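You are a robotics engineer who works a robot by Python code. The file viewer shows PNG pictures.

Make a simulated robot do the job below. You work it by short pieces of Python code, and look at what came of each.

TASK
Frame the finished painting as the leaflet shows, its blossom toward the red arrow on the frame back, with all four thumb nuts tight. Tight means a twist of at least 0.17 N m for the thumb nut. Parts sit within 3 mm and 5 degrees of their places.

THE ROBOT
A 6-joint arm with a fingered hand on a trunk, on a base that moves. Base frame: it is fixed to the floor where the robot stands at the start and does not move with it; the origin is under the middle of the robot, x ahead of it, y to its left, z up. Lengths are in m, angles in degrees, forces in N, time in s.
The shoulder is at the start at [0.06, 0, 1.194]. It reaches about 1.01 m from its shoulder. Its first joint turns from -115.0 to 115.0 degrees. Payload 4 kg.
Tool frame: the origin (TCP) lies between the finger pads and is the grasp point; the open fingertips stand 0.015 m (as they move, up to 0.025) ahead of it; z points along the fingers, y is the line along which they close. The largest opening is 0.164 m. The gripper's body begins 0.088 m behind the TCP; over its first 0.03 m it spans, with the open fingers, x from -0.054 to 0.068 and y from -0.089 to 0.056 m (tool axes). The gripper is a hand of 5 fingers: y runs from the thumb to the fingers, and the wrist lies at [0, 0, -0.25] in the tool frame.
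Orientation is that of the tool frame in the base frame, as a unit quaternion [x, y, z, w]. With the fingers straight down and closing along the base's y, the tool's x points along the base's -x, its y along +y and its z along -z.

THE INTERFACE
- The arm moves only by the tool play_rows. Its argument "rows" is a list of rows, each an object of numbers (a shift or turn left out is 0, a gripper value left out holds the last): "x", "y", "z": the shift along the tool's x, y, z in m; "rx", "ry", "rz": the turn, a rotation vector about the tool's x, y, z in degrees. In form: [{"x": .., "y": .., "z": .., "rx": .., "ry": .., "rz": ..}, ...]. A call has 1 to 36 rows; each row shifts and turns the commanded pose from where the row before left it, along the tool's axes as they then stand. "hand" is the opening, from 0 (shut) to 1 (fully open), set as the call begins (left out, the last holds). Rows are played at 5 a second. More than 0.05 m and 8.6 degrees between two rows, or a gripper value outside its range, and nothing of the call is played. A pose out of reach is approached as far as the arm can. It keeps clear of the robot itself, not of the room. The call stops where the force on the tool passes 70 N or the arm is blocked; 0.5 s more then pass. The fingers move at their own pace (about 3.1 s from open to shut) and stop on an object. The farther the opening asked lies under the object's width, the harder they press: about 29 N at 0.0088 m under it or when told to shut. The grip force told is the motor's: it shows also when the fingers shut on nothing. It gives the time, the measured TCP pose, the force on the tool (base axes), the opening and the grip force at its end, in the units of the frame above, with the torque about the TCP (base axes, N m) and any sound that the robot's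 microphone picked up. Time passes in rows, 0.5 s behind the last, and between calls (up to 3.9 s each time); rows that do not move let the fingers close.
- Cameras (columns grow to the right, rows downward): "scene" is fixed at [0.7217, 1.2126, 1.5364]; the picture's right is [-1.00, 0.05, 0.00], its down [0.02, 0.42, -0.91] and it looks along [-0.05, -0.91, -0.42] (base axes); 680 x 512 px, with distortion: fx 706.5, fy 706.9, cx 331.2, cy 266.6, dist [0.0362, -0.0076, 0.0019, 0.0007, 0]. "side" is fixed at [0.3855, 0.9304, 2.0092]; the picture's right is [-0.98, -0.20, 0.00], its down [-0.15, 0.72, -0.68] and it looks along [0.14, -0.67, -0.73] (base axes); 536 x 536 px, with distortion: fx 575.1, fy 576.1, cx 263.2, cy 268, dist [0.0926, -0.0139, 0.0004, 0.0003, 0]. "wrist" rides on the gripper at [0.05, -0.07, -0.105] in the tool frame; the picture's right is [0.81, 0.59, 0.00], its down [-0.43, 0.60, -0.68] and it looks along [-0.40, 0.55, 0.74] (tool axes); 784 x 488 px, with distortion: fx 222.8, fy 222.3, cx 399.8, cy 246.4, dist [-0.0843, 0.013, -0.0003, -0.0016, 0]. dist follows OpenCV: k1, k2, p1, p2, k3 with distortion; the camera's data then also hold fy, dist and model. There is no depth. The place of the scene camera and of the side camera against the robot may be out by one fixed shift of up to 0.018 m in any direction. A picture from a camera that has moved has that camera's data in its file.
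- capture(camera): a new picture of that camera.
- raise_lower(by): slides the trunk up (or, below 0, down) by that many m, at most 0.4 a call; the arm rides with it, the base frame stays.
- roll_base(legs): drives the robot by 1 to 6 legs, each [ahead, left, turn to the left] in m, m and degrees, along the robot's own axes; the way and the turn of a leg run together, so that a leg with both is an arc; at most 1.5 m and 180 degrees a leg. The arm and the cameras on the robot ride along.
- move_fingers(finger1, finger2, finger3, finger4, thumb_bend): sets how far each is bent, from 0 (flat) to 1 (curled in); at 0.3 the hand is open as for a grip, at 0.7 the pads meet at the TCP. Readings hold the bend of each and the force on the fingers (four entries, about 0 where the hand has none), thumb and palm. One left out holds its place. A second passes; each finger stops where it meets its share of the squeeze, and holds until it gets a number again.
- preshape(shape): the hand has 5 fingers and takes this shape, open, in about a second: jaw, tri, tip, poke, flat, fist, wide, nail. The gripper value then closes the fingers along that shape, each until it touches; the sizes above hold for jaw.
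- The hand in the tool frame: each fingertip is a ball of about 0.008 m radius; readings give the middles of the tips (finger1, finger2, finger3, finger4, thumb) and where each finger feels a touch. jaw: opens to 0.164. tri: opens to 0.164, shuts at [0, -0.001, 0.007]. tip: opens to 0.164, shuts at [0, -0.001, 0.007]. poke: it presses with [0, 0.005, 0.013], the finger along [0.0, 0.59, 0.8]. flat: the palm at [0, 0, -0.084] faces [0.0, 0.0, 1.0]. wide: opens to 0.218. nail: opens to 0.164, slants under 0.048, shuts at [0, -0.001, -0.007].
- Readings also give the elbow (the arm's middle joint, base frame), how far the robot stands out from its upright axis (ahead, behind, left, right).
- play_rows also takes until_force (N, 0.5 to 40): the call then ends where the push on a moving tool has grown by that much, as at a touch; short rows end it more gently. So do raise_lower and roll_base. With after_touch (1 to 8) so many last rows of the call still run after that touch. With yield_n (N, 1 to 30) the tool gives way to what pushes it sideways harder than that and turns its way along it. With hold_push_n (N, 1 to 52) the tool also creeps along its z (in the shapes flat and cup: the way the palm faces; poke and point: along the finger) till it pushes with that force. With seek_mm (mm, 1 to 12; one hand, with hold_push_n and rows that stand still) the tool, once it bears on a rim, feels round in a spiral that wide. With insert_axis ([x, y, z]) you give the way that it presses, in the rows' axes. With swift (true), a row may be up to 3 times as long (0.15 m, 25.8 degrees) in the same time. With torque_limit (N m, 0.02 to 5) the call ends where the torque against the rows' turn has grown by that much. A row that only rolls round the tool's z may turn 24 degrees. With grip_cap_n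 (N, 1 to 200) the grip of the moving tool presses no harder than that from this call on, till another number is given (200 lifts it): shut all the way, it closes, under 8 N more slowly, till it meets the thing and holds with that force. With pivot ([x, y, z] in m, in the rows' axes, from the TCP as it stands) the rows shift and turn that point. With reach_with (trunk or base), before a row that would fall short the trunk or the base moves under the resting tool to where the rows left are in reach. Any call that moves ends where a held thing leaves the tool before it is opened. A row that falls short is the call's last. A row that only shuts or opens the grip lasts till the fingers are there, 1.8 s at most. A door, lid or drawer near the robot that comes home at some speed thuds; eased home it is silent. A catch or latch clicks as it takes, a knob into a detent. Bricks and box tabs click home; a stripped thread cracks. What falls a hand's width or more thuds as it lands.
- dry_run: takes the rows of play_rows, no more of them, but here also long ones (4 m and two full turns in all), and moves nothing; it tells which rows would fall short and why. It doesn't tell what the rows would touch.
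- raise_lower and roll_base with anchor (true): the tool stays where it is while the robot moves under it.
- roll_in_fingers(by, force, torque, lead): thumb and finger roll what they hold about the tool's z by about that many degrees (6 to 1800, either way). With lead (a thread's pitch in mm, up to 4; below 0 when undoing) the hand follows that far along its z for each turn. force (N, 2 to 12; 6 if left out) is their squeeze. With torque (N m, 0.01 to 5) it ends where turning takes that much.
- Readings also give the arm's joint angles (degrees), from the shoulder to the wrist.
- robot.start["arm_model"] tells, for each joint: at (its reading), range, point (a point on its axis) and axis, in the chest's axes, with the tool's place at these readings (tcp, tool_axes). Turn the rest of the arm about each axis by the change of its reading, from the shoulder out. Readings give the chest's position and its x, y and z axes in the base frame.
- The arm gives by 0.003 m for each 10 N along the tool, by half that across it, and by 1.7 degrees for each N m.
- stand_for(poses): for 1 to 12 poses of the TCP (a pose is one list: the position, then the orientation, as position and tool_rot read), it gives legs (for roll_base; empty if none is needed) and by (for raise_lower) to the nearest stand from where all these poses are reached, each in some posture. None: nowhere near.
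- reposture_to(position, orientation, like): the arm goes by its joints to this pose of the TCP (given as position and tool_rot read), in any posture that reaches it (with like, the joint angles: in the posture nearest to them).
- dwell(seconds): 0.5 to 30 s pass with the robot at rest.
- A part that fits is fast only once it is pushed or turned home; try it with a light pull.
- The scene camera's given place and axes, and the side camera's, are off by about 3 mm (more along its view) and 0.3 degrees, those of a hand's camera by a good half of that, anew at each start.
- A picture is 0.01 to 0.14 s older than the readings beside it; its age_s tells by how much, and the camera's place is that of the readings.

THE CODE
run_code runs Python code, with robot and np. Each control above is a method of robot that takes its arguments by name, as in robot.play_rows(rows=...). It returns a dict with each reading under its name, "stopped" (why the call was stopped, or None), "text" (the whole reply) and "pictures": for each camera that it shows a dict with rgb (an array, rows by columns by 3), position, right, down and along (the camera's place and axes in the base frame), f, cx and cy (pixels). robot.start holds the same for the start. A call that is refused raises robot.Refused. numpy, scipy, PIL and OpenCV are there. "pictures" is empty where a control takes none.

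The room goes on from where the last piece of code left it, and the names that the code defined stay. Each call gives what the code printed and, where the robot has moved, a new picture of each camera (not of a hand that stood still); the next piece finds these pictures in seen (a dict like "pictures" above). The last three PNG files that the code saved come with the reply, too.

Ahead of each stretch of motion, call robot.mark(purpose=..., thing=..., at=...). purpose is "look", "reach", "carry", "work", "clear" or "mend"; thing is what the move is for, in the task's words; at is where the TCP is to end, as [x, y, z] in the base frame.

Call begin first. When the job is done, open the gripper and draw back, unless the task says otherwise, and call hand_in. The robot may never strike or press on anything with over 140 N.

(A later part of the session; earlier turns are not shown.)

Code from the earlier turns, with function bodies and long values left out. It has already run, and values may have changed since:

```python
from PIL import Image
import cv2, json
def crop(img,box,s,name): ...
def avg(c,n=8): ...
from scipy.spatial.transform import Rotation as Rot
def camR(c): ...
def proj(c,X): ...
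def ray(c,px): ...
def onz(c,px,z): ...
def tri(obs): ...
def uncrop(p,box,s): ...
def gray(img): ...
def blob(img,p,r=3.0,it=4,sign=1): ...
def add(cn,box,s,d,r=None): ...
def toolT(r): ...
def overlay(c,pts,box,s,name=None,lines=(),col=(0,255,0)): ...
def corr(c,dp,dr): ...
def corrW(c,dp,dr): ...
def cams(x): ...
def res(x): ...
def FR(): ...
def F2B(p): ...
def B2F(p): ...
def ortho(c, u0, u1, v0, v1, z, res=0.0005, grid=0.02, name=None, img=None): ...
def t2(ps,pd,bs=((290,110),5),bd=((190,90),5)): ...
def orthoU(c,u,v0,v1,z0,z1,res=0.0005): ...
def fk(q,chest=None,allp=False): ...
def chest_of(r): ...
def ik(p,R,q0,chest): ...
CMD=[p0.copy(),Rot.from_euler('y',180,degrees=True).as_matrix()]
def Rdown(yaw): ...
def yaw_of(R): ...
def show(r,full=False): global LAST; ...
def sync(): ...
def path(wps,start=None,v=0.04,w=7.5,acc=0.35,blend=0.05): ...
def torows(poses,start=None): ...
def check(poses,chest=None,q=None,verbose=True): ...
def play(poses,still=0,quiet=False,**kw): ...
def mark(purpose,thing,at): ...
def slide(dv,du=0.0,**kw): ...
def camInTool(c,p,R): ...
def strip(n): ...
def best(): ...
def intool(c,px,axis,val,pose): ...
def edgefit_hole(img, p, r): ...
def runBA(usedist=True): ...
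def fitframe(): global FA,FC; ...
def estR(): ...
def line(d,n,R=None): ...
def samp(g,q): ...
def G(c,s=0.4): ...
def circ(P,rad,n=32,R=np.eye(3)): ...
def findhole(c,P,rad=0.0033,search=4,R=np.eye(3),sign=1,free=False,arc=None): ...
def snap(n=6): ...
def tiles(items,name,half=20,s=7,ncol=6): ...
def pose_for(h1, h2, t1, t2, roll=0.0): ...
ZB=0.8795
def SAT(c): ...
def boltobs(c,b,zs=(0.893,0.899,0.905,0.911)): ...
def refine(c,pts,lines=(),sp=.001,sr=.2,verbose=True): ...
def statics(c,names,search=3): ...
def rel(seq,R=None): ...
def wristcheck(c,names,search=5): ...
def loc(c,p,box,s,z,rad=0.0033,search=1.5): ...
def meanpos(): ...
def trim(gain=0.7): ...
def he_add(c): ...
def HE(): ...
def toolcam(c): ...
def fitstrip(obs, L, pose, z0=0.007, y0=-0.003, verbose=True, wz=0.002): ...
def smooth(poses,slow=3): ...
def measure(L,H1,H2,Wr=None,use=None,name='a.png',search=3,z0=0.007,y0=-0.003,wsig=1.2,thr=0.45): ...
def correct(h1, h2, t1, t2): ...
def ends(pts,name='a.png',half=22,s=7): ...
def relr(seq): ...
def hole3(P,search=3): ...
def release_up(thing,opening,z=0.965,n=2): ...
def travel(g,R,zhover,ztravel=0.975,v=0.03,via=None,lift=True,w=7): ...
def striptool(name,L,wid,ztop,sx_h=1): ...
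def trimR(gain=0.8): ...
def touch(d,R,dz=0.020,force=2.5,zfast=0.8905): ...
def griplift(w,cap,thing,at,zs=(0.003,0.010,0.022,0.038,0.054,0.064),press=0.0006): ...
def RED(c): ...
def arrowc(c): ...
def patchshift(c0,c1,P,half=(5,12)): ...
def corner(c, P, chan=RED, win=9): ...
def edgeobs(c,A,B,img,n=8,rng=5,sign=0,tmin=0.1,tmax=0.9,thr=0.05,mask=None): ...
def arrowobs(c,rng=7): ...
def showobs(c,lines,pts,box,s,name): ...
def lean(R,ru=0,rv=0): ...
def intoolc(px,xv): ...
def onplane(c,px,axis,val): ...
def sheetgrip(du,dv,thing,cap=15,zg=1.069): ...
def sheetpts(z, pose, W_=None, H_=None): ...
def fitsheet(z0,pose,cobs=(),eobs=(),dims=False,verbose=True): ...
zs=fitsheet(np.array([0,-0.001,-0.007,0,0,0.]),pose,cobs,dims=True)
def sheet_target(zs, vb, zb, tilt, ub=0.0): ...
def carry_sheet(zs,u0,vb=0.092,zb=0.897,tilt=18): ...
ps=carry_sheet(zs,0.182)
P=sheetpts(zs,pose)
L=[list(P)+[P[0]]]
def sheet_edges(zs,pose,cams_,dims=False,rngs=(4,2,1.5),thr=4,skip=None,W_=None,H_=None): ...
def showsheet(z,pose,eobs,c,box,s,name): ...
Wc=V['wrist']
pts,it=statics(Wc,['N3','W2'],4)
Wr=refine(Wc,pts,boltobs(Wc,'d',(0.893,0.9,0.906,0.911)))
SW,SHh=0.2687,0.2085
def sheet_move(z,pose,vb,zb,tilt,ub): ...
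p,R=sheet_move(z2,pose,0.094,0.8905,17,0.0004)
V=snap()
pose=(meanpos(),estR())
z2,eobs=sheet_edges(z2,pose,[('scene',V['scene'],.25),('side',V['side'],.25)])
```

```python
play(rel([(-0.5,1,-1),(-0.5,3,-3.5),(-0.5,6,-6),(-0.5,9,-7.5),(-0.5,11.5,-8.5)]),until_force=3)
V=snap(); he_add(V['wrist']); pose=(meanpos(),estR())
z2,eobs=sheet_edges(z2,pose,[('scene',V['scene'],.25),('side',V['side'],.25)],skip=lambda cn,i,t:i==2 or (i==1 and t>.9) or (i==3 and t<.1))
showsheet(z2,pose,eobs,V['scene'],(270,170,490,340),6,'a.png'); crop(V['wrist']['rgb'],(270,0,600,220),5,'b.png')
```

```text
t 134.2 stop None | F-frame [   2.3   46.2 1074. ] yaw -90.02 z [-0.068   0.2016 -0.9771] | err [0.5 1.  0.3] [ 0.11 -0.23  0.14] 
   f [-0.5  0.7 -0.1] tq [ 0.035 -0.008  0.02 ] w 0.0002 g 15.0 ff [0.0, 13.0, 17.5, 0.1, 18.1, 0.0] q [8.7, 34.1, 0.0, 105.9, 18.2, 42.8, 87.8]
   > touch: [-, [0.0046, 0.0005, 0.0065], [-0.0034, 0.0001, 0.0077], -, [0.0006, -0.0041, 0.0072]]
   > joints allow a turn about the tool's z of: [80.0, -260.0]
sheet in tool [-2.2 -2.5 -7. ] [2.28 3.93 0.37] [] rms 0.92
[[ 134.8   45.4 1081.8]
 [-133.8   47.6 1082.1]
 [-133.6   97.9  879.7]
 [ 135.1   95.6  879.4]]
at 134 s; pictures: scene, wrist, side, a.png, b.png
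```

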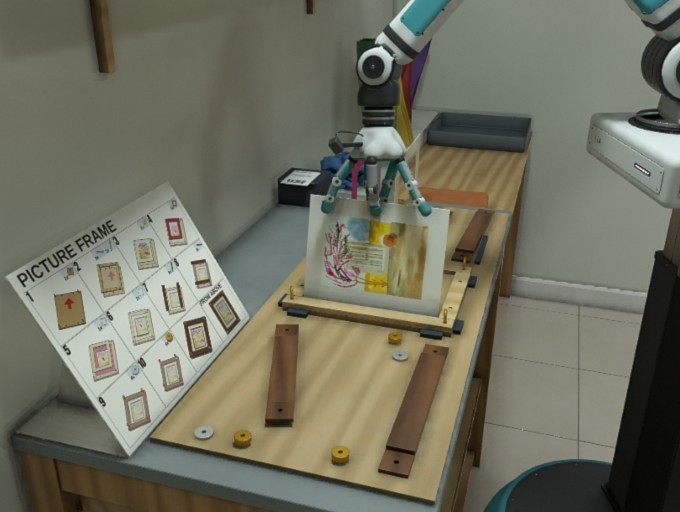

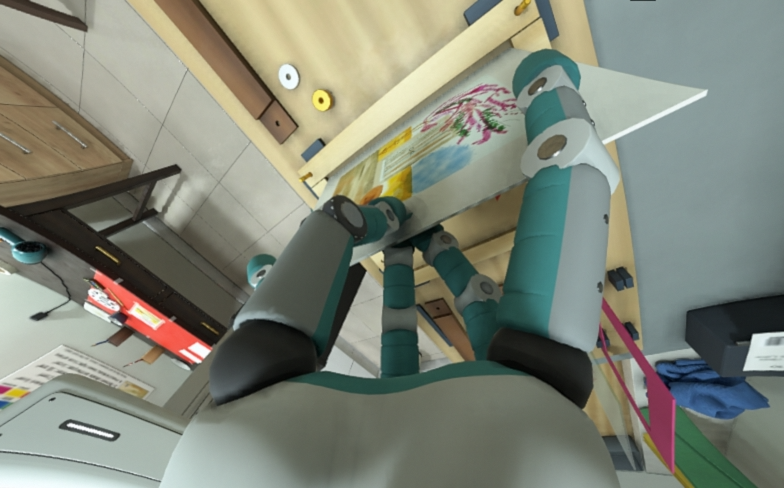

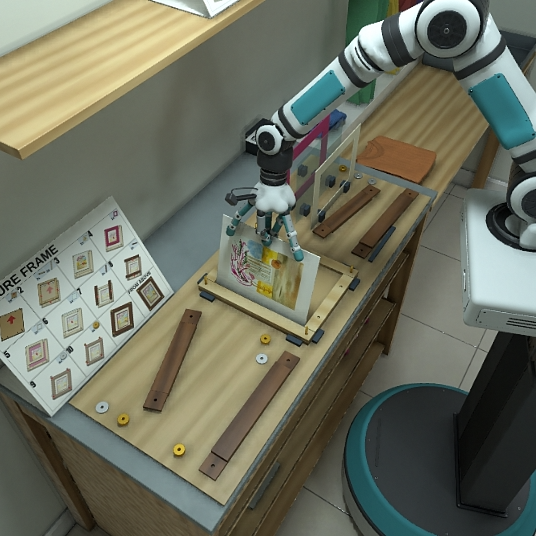

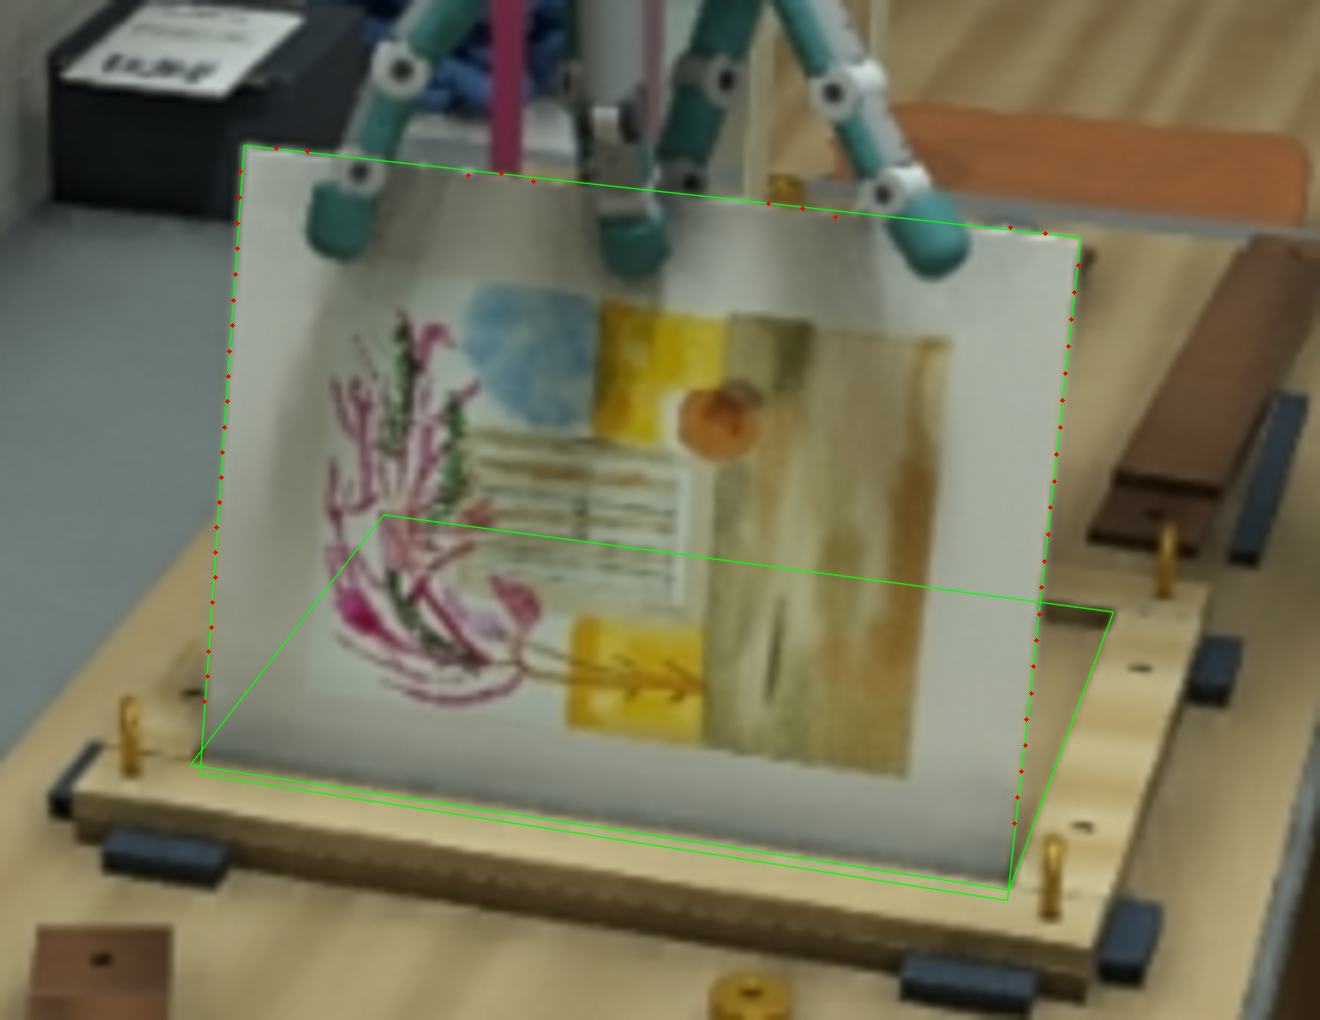

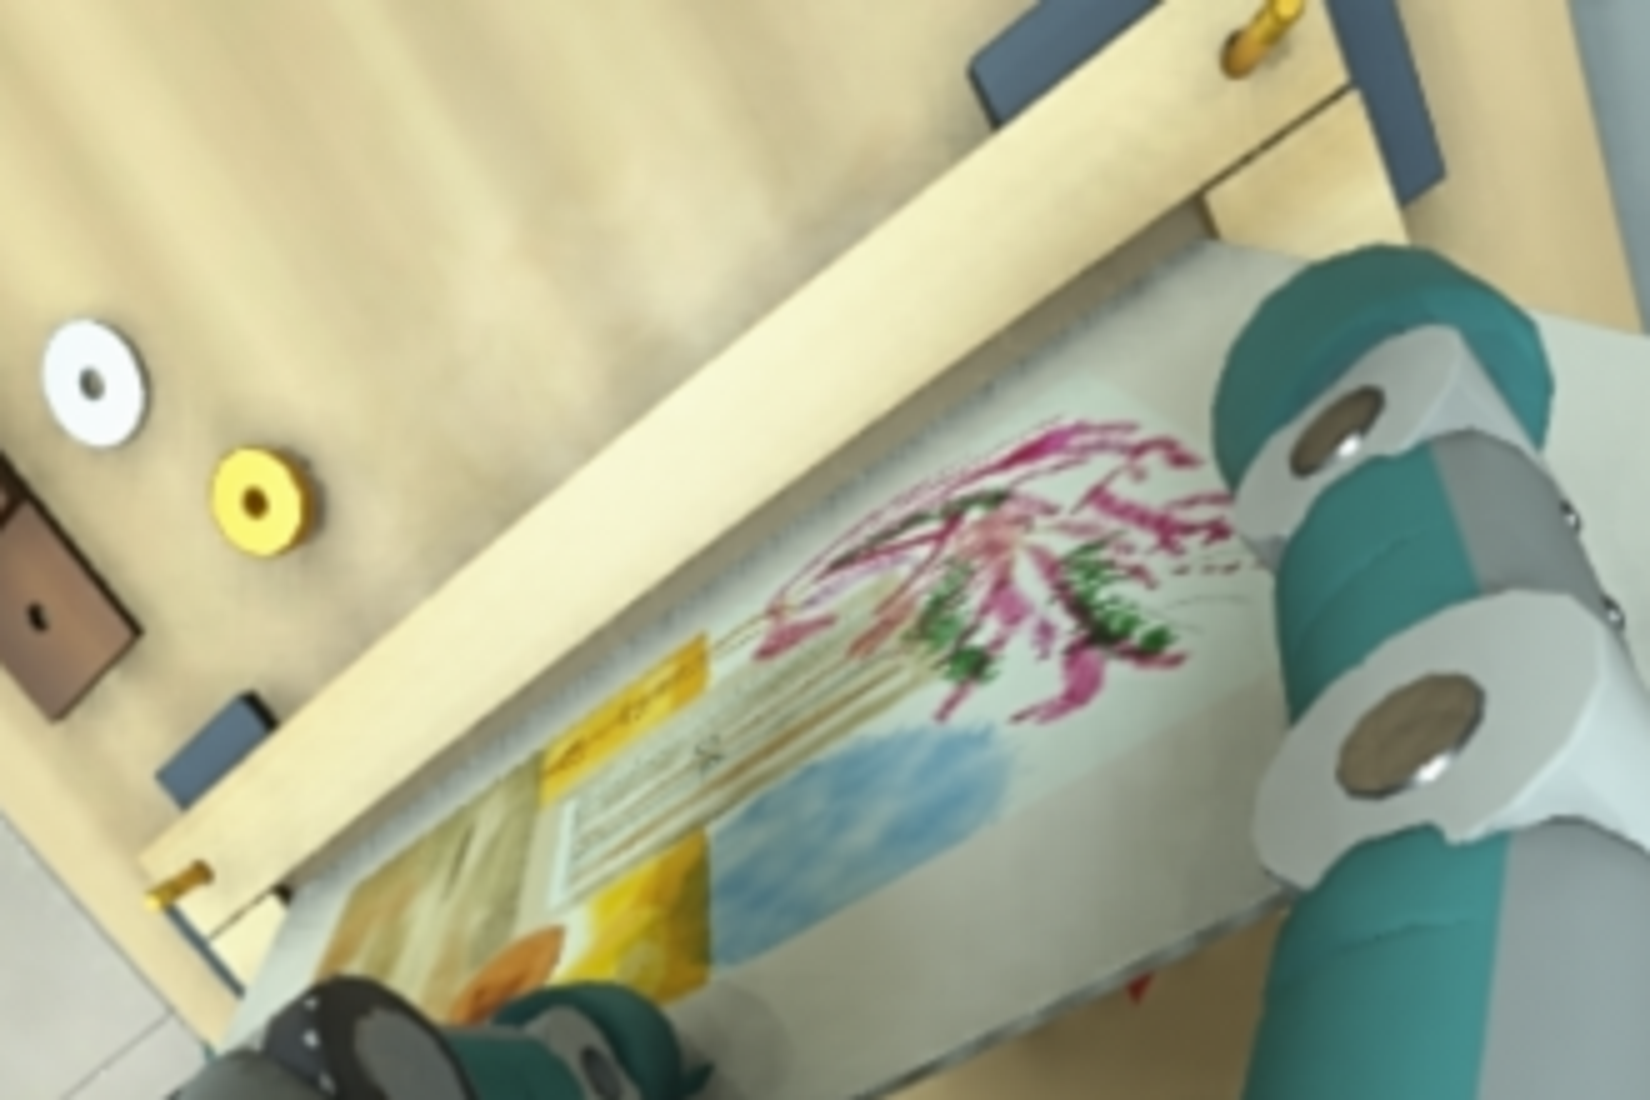

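```python
LS_=0.2075
def edge_top(tilt,zf,vh=0.1035,ub=0.0005):
    t=np.radians(tilt); return F2B([ub,vh-LS_*np.sin(t),zf+LS_*np.cos(t)])
def tilt_of(R): z=FR().T@R[:,2]; return np.degrees(np.arctan2(z[1],-z[2]))
def lean_over(z2,pose,zf,lift=0.0012,to=28,hand_to=25):
    P=sheetpts(z2,pose); top=(P[0]+P[1])/2; topT=pose[1].T@(top-pose[0]); bias=CMD[0]-pose[0]
    t0=np.degrees(np.arcsin((0.1035-B2F(top)[1])/LS_)); h0=tilt_of(CMD[1]); R0_=CMD[1].copy()
    dz=top[2]-edge_top(t0,zf)[2]; print('tilt',t0,'hand',h0,'top above its resting height by',dz)
    ps=[]
    for f,extra in [(0,dz+lift),(0.0,dz+lift),(0.08,0.6*(dz+lift)+.0005),(0.22,.0015),(0.42,.001),(0.62,.001),(0.8,.001),(0.93,.001),(1,.001)]:
        R=lean(R0_,ru=(hand_to-h0)*f); E=edge_top(t0+(to-t0)*f,zf,ub=B2F(top)[0])+[0,0,extra]
        ps.append((E-R@topT+bias,R))
    return ps
mark('work','painting',F2B([0,-0.07,0.92]))
ps=lean_over(z2,pose,ZB)
play(ps)
V=snap(); he_add(V['wrist']); pose=(meanpos(),estR())
sk=lambda cn,i,t:i==2 or (i==1 and t>.9) or (i==3 and t<.1)
z2,eobs=sheet_edges(z2,pose,[('scene',V['scene'],.25),('side',V['side'],.25)],skip=sk)
showsheet(z2,pose,eobs,V['side'],(180,180,370,350),6,'a.png'); crop(V['wrist']['rgb'],(270,0,600,220),4,'b.png')
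```

```text
tilt 15.943602279237464 hand 11.56292992246708 top above its resting height by 0.0029120985733637195
t 136.5 stop None | F-frame [   1.1    5.9 1055.4] yaw -90.63 z [-0.0709  0.4234 -0.9032] | err [-0.7 -0.6 -0.1] [ 0.09  0.13 -0.35] 
   f [ 1.7 -0.4  0.9] tq [-0.024  0.034  0.01 ] w 0.0002 g 14.8 ff [0.0, 13.0, 16.9, 0.1, 19.1, 0.1] q [19.1, 37.2, 0.0, 107.8, 36.9, 45.0, 62.2]
   > touch: [-, [0.004, 0.0009, 0.0062], [-0.0033, 0.0003, 0.0092], -, [0.0003, -0.0045, 0.0067]]
   > joints allow a turn about the tool's z of: [110.0, -230.0]
sheet in tool [-2.1 -3.  -8.5] [ 2.45  4.25 -0.44] [] rms 0.51
[[ 134.     4.8 1064.3]
 [-134.7    5.9 1063.6]
 [-133.9  102.2  878.7]
 [ 134.8  101.1  879.4]]
at 137 s; pictures: scene, wrist, side, a.png, b.png
```

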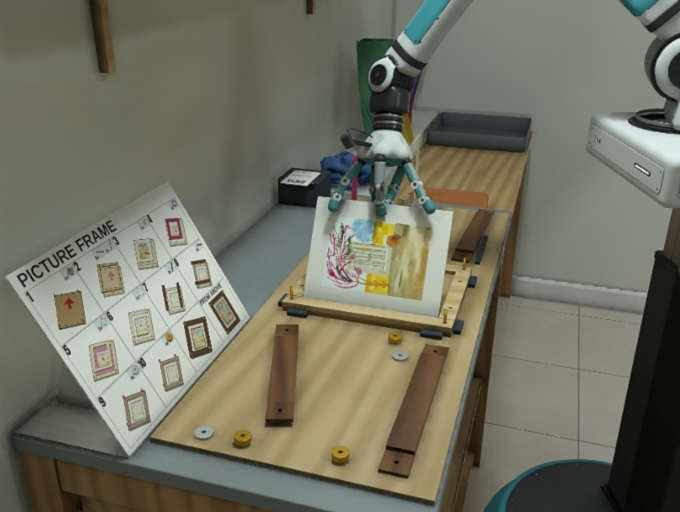

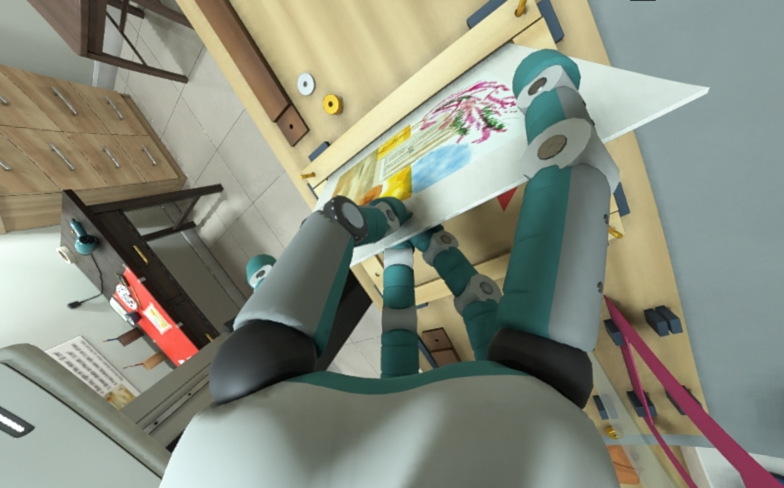

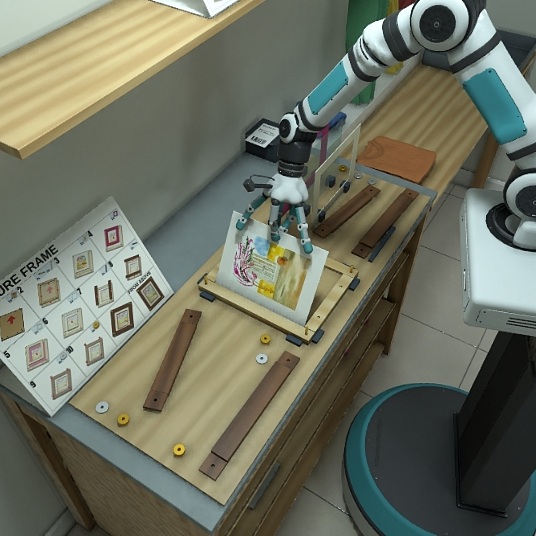

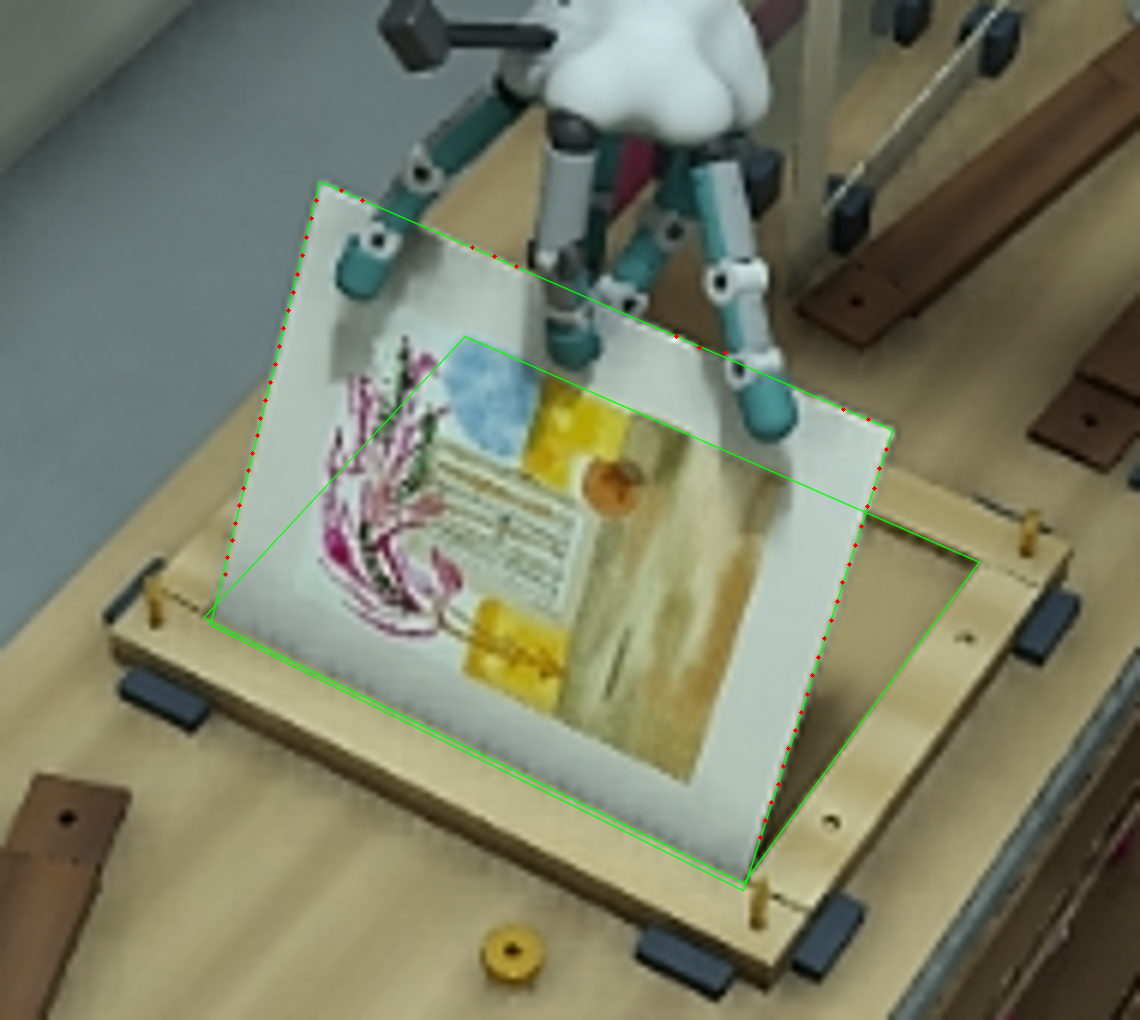

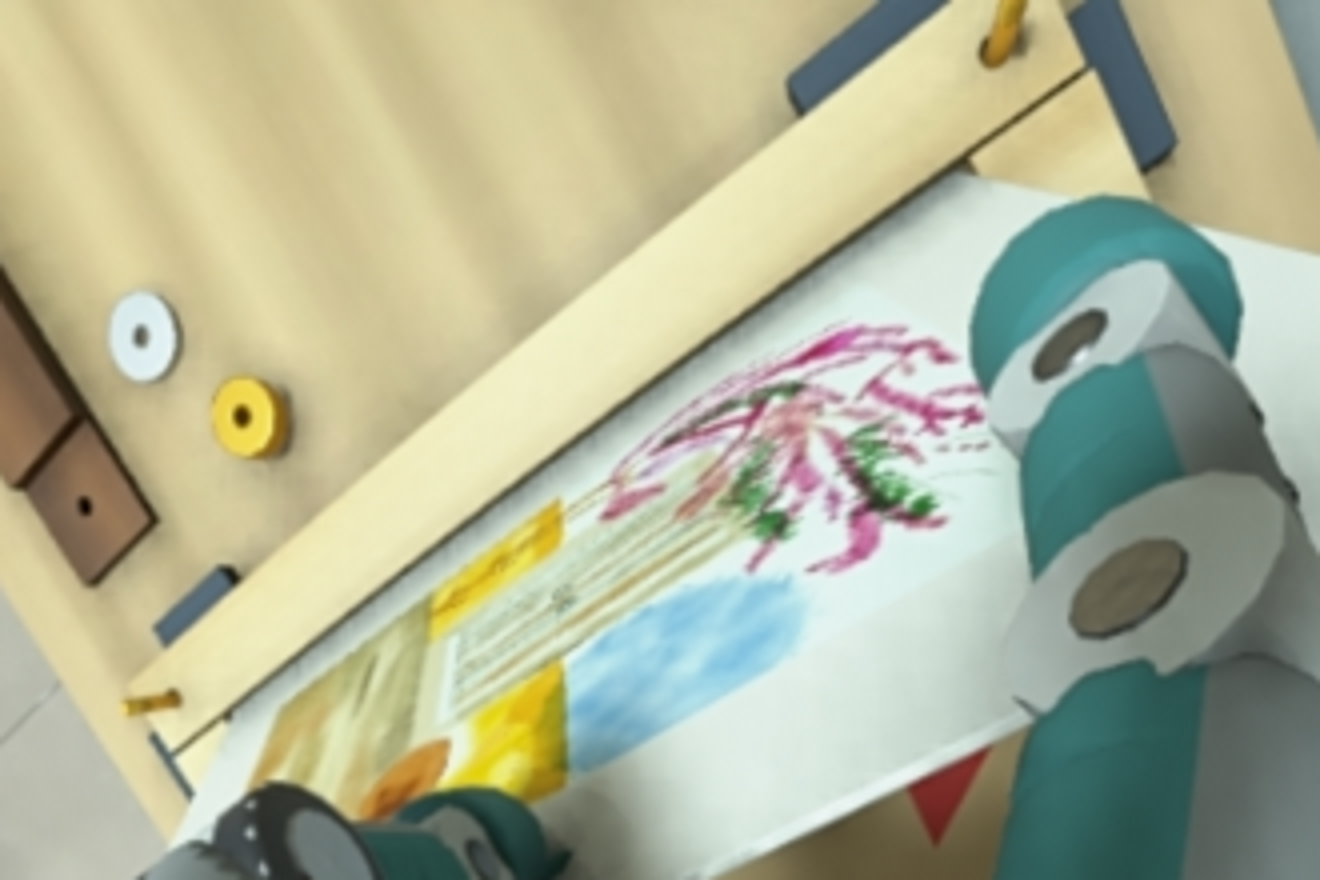

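```python
R25=lean(Rdown(-90),ru=25)
def cpt(s): return np.array([0,0.0465-0.0086+s*np.sin(np.radians(10)),0.0068-s*np.cos(np.radians(10))])
def ramp_pose(tilt,s,zf,vh=0.103): return edge_top(tilt,zf,vh,ub=0.0)-R25@cpt(s),R25
def open_lean(zf,bias):
    p,R=ramp_pose(39.5,0.014,zf); p=p+bias; print('shift in tool',np.round(CMD[1].T@(p-CMD[0])*1000,1))
    ps=[]; p0_,R0_=CMD[0].copy(),CMD[1].copy(); rv=Rot.from_matrix(R0_.T@R).as_rotvec()
    for f in (0,0,0.03,0.1,0.2,0.32,0.46,0.62,0.8,0.93,1): ps.append((p0_+(p-p0_)*f,R0_@Rot.from_rotvec(rv*f).as_matrix()))
    return ps
bias=CMD[0]-pose[0]; print(bias)
play(open_lean(ZB,bias),hand=0.10/0.164)
V=snap(); he_add(V['wrist']); pose=(meanpos(),estR())
def sheet_guess(pose,tilt,zf,vb=0.103):
    Rs=lean(Rdown(-90),ru=tilt); top=F2B([0.0005,vb,zf])-Rs[:,2]*SHh
    return np.concatenate([pose[1].T@(top-pose[0]),Rot.from_matrix(pose[1].T@Rs).as_rotvec()])
z2,eobs=sheet_edges(sheet_guess(pose,39.5,ZB),pose,[('scene',V['scene'],.25),('side',V['side'],.25)],skip=sk)
showsheet(z2,pose,eobs,V['side'],(180,180,370,350),6,'a.png'); crop(V['wrist']['rgb'],(270,0,720,380),3,'b.png')
```

```text
[ 0.0007 -0.      0.0006]
shift in tool [-0.6 -1.9  6. ]
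t 141.6 stop None | F-frame [   2.4   10.6 1050.3] yaw -90.16 z [-0.0015  0.4225 -0.9063] | err [ 1.7 -0.1 -0.6] [-0.01  0.14 -0.1 ] 
   f [ 0.3 -0.7  0.1] tq [-0.016  0.015 -0.01 ] w 0.1007 g 0.0 ff [0.0, 0.2, 0.2, 0.0, 0.1, 0.1] q [18.7, 36.0, 0.0, 111.1, 41.3, 39.9, 58.1]
   > joints allow a turn about the tool's z of: [110.0, -230.0]
sheet in tool [-2.1 41.  -8. ] [14.7   0.35  0.09] [] rms 0.68
[[ 133.7  -31.1 1039.9]
 [-135.   -29.5 1039.6]
 [-134.1  103.7  879.2]
 [ 134.6  102.2  879.5]]
at 142 s; pictures: scene, wrist, side, a.png, b.png
```

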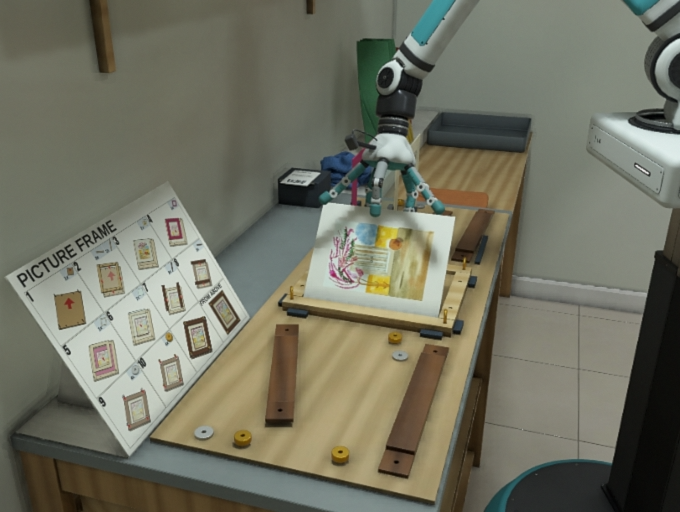

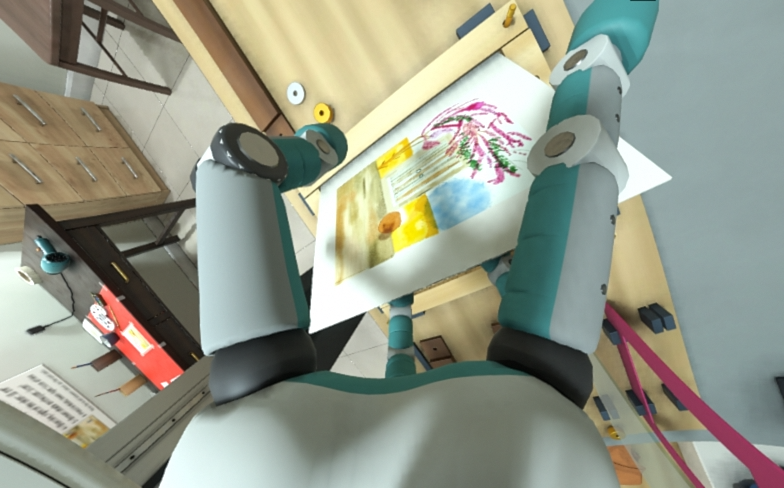

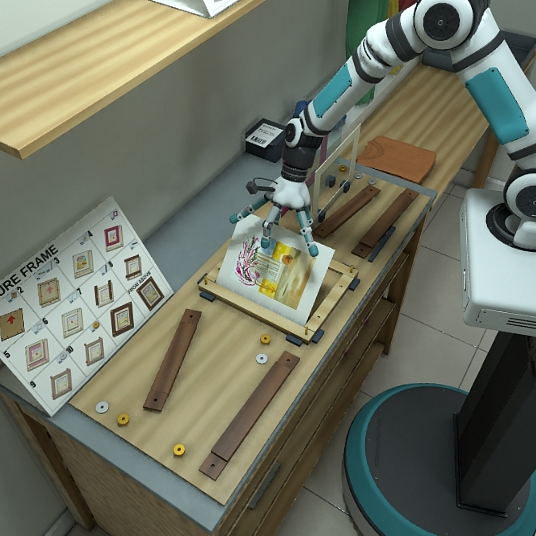

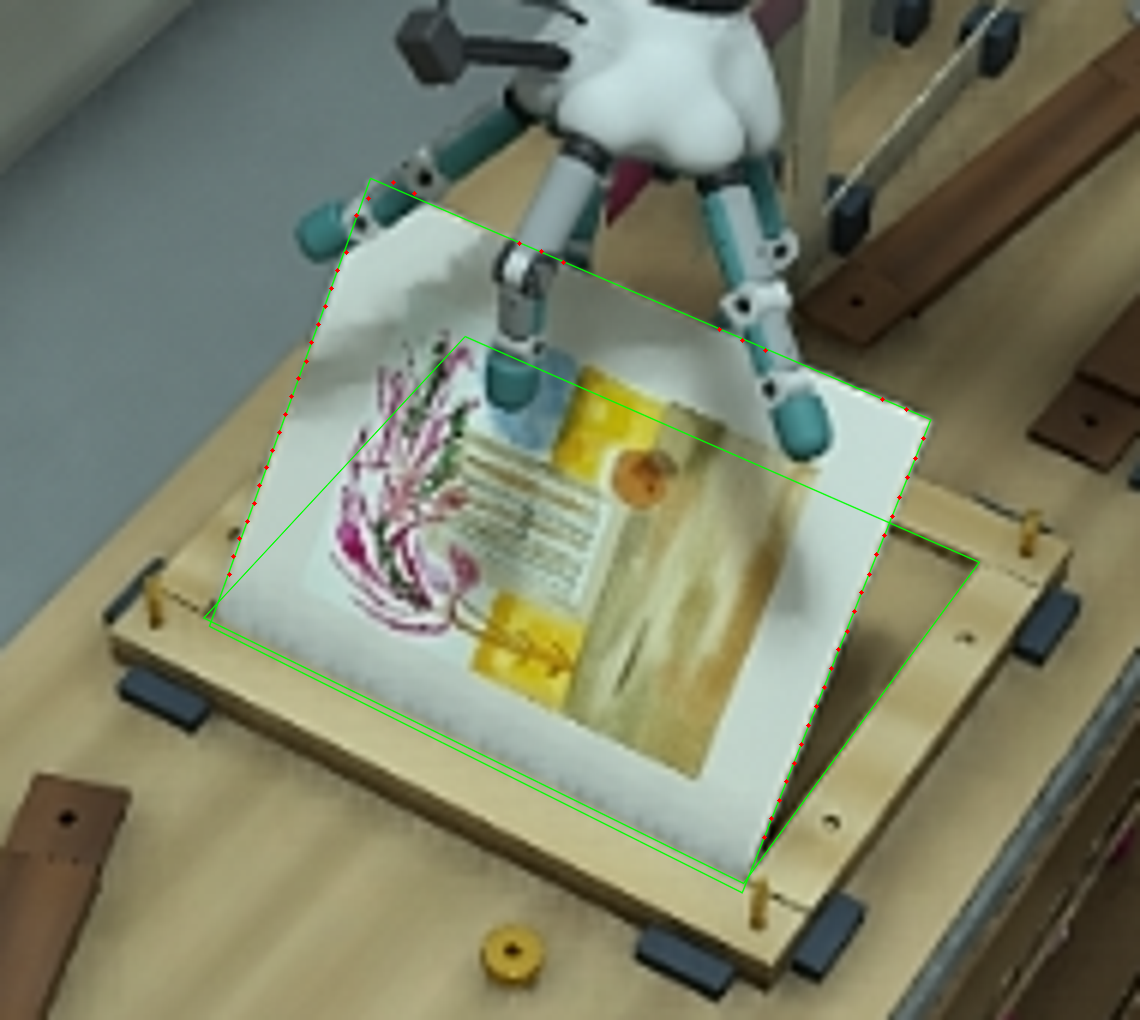

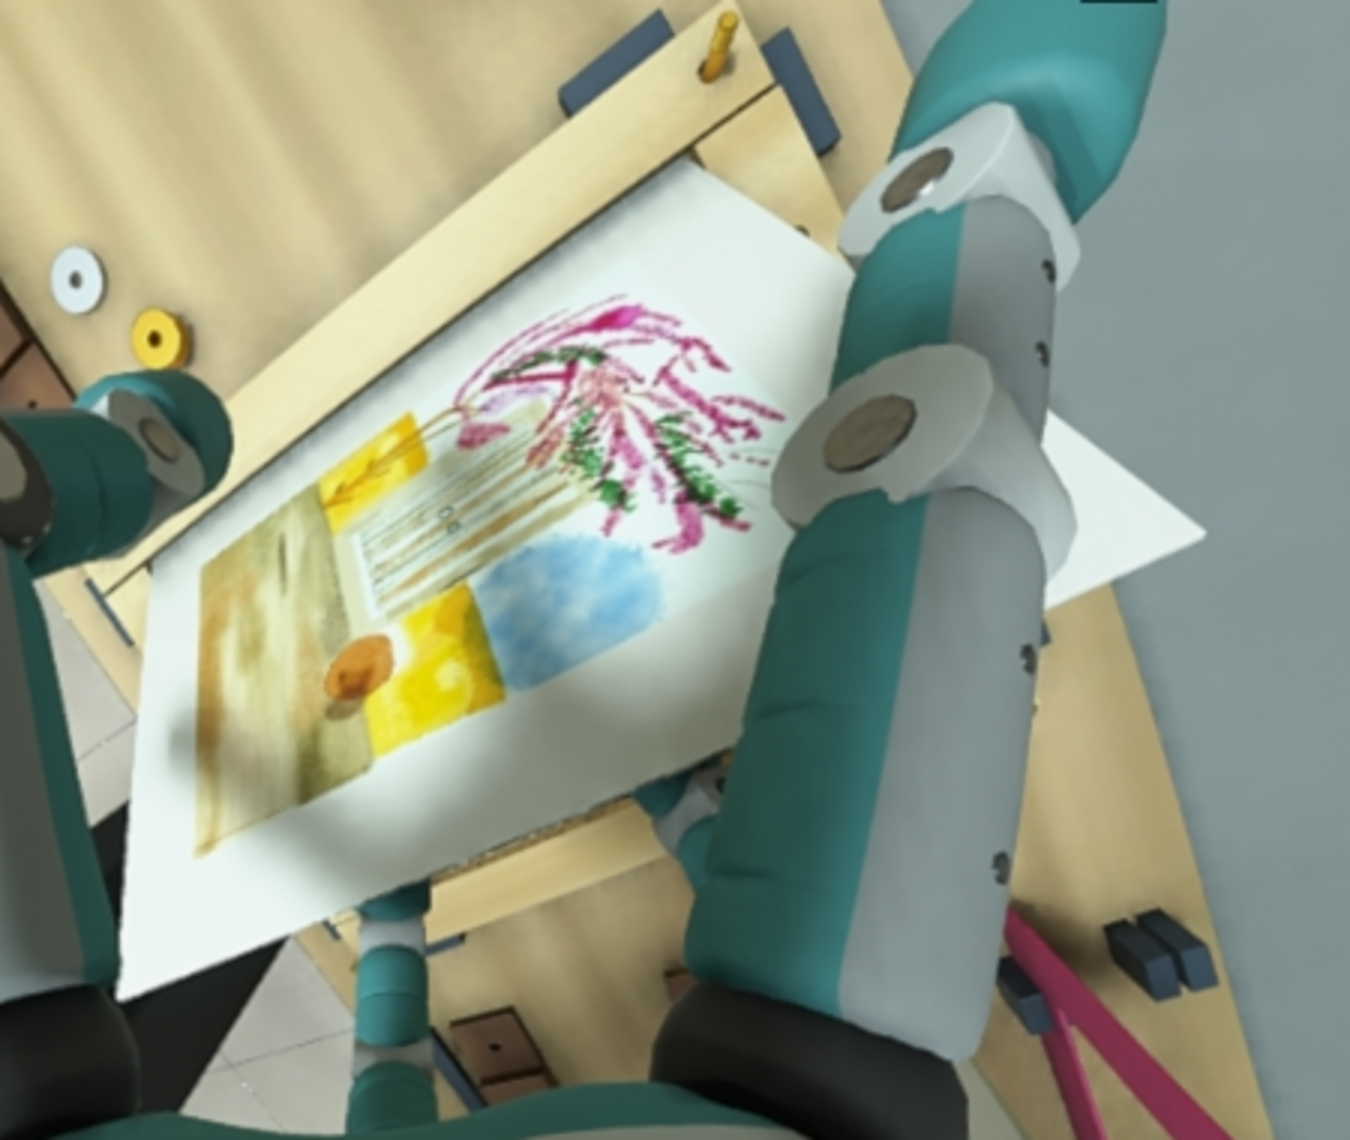

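```python
def arc(zf,bias,s0=0.014,s1=0.010,n=22,t0=39.5):
    # end where the fingertips are 12 mm above the spacer
    for t1 in np.arange(70,89,0.1):
        p,R=ramp_pose(t1,s1,zf)
        if (p+R@np.array([0,0.0465,0.0068]))[2]<0.9000: break
    f=np.linspace(0,1,n+1)[1:]; f=0.35*f+0.65*(3*f**2-2*f**3); print('end tilt',t1)
    ps=[ramp_pose(t0+(t1-t0)*a,s0+(s1-s0)*a,zf) for a in f]
    return [(p+bias,R) for p,R in ps]
bias=CMD[0]-pose[0]; print(bias@FR())
ps=arc(ZB,bias); check(ps)
play(ps)
V=snap(); he_add(V['wrist']); pose=(meanpos(),estR())
z2,eobs=sheet_edges(sheet_guess(pose,80.5,ZB),pose,[('scene',V['scene'],.25),('side',V['side'],.25)],skip=sk,rngs=(3,2,1.5))
showsheet(z2,pose,eobs,V['side'],(180,180,370,350),6,'a.png')
```

```text
[-0.0008  0.0005  0.0011]
end tilt 81.09999999999937
ik: maxerr 0.000 min [ 19.  36.   0. 105.  42.  35.  41.] max [ 27.  53.   0. 112.  48.  40.  58.] step [1. 1. 0. 0. 0. 0. 1.] n 22
t 146.9 stop None | F-frame [ -0.6 -65.5 926.4] yaw -90.17 z [-0.0018  0.4243 -0.9055] | err [ 0.2 -1.2 -0.3] [ 0.1   0.16 -0.09] 
   f [ 0.6 -0.6 -0.4] tq [ 0.019  0.007 -0.01 ] w 0.1008 g 0.1 ff [0.0, 0.3, 0.3, 0.0, 0.0, 0.0] q [27.3, 53.2, 0.0, 104.8, 47.4, 34.9, 40.7]
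   > touch: [-, [0.0356, 0.0428, -0.0008], -, -, -]
   > joints allow a turn about the tool's z of: [130.0, -210.0]
sheet in tool [-0.8 39.1 -0.5] [56.71  0.44  0.46] [] rms 0.84
[[ 133.  -101.8  908.9]
 [-135.7  -99.1  910.2]
 [-133.7  107.3  880.5]
 [ 134.9  104.5  879.2]]
at 147 s; pictures: scene, wrist, side, a.png
```

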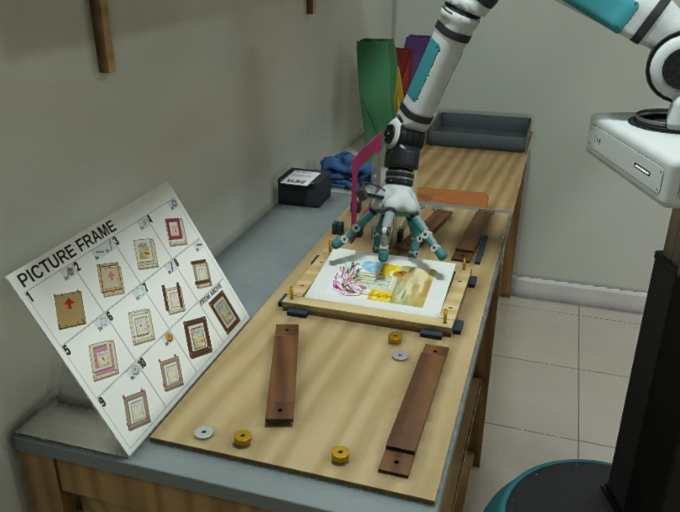

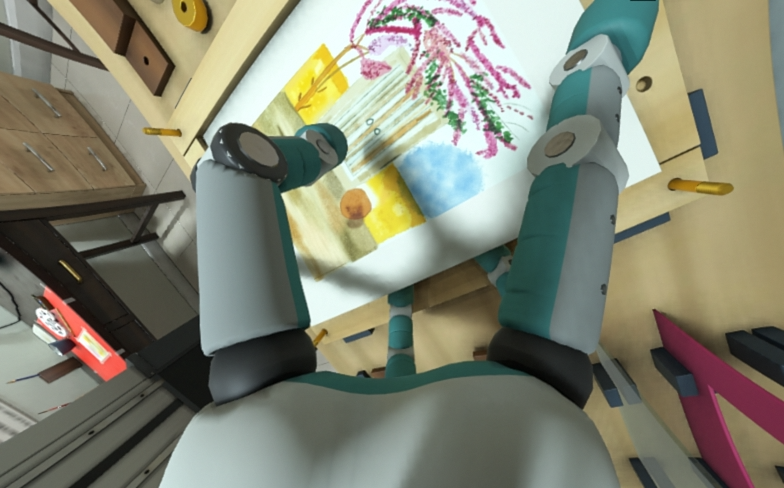

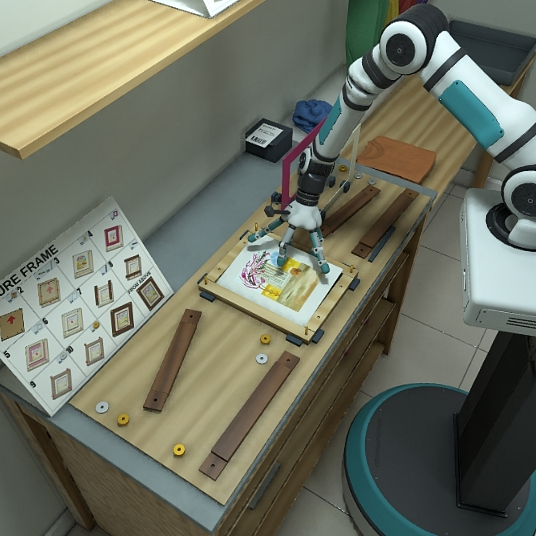

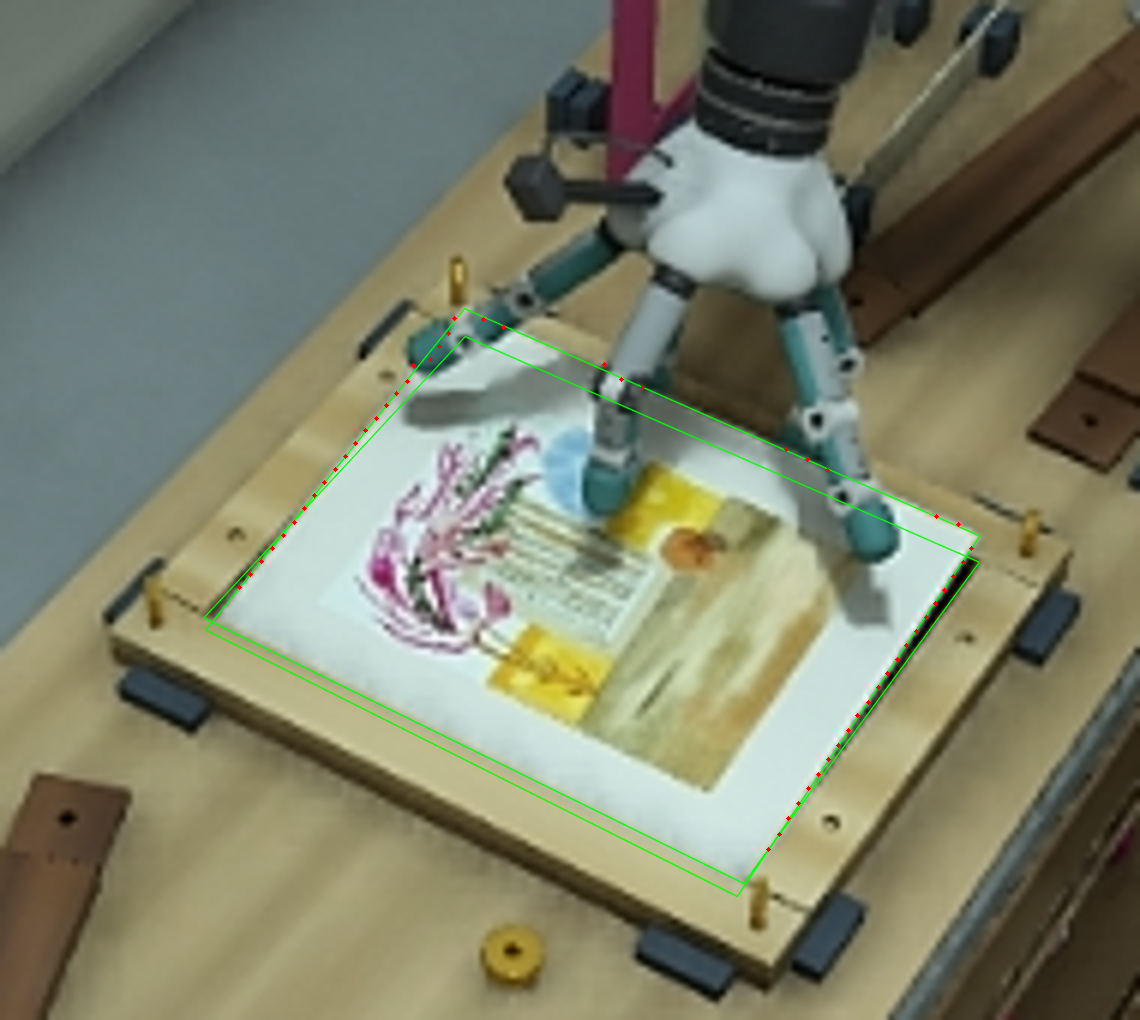

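```python
def letdown(thing):
    mark('clear',thing,CMD[0]+FR()@np.array([0,-0.014,0]))
    play(rel([(0,-1.5,0),(0,-3.5,0),(0,-6,0),(0,-8.5,0),(0,-11,0),(0,-14,0)]),still=1)
letdown('painting')
V=snap(); he_add(V['wrist'])
crop(V['side']['rgb'],(190,215,370,350),8,'a.png'); crop(V['wrist']['rgb'],(130,0,760,380),2.6,'b.png'); crop(V['scene']['rgb'],(270,230,490,345),7,'c.png')
```

```text
t 148.4 stop None | F-frame [ -1.1 -77.9 925.8] yaw -90.17 z [-0.0018  0.4243 -0.9055] | err [-0.3  0.4 -0.9] [ 0.1   0.16 -0.09] 
   f [ 0.1 -1.  -0.4] tq [ 0.022 -0.002 -0.03 ] w 0.1001 g 0.1 ff [0.0, 0.1, 0.1, 0.0, 0.0, 0.0] q [28.9, 53.2, 0.0, 104.6, 46.3, 35.4, 40.3]
   > joints allow a turn about the tool's z of: [130.0, -210.0]
at 148 s; pictures: scene, wrist, side, a.png, b.png, c.png
```

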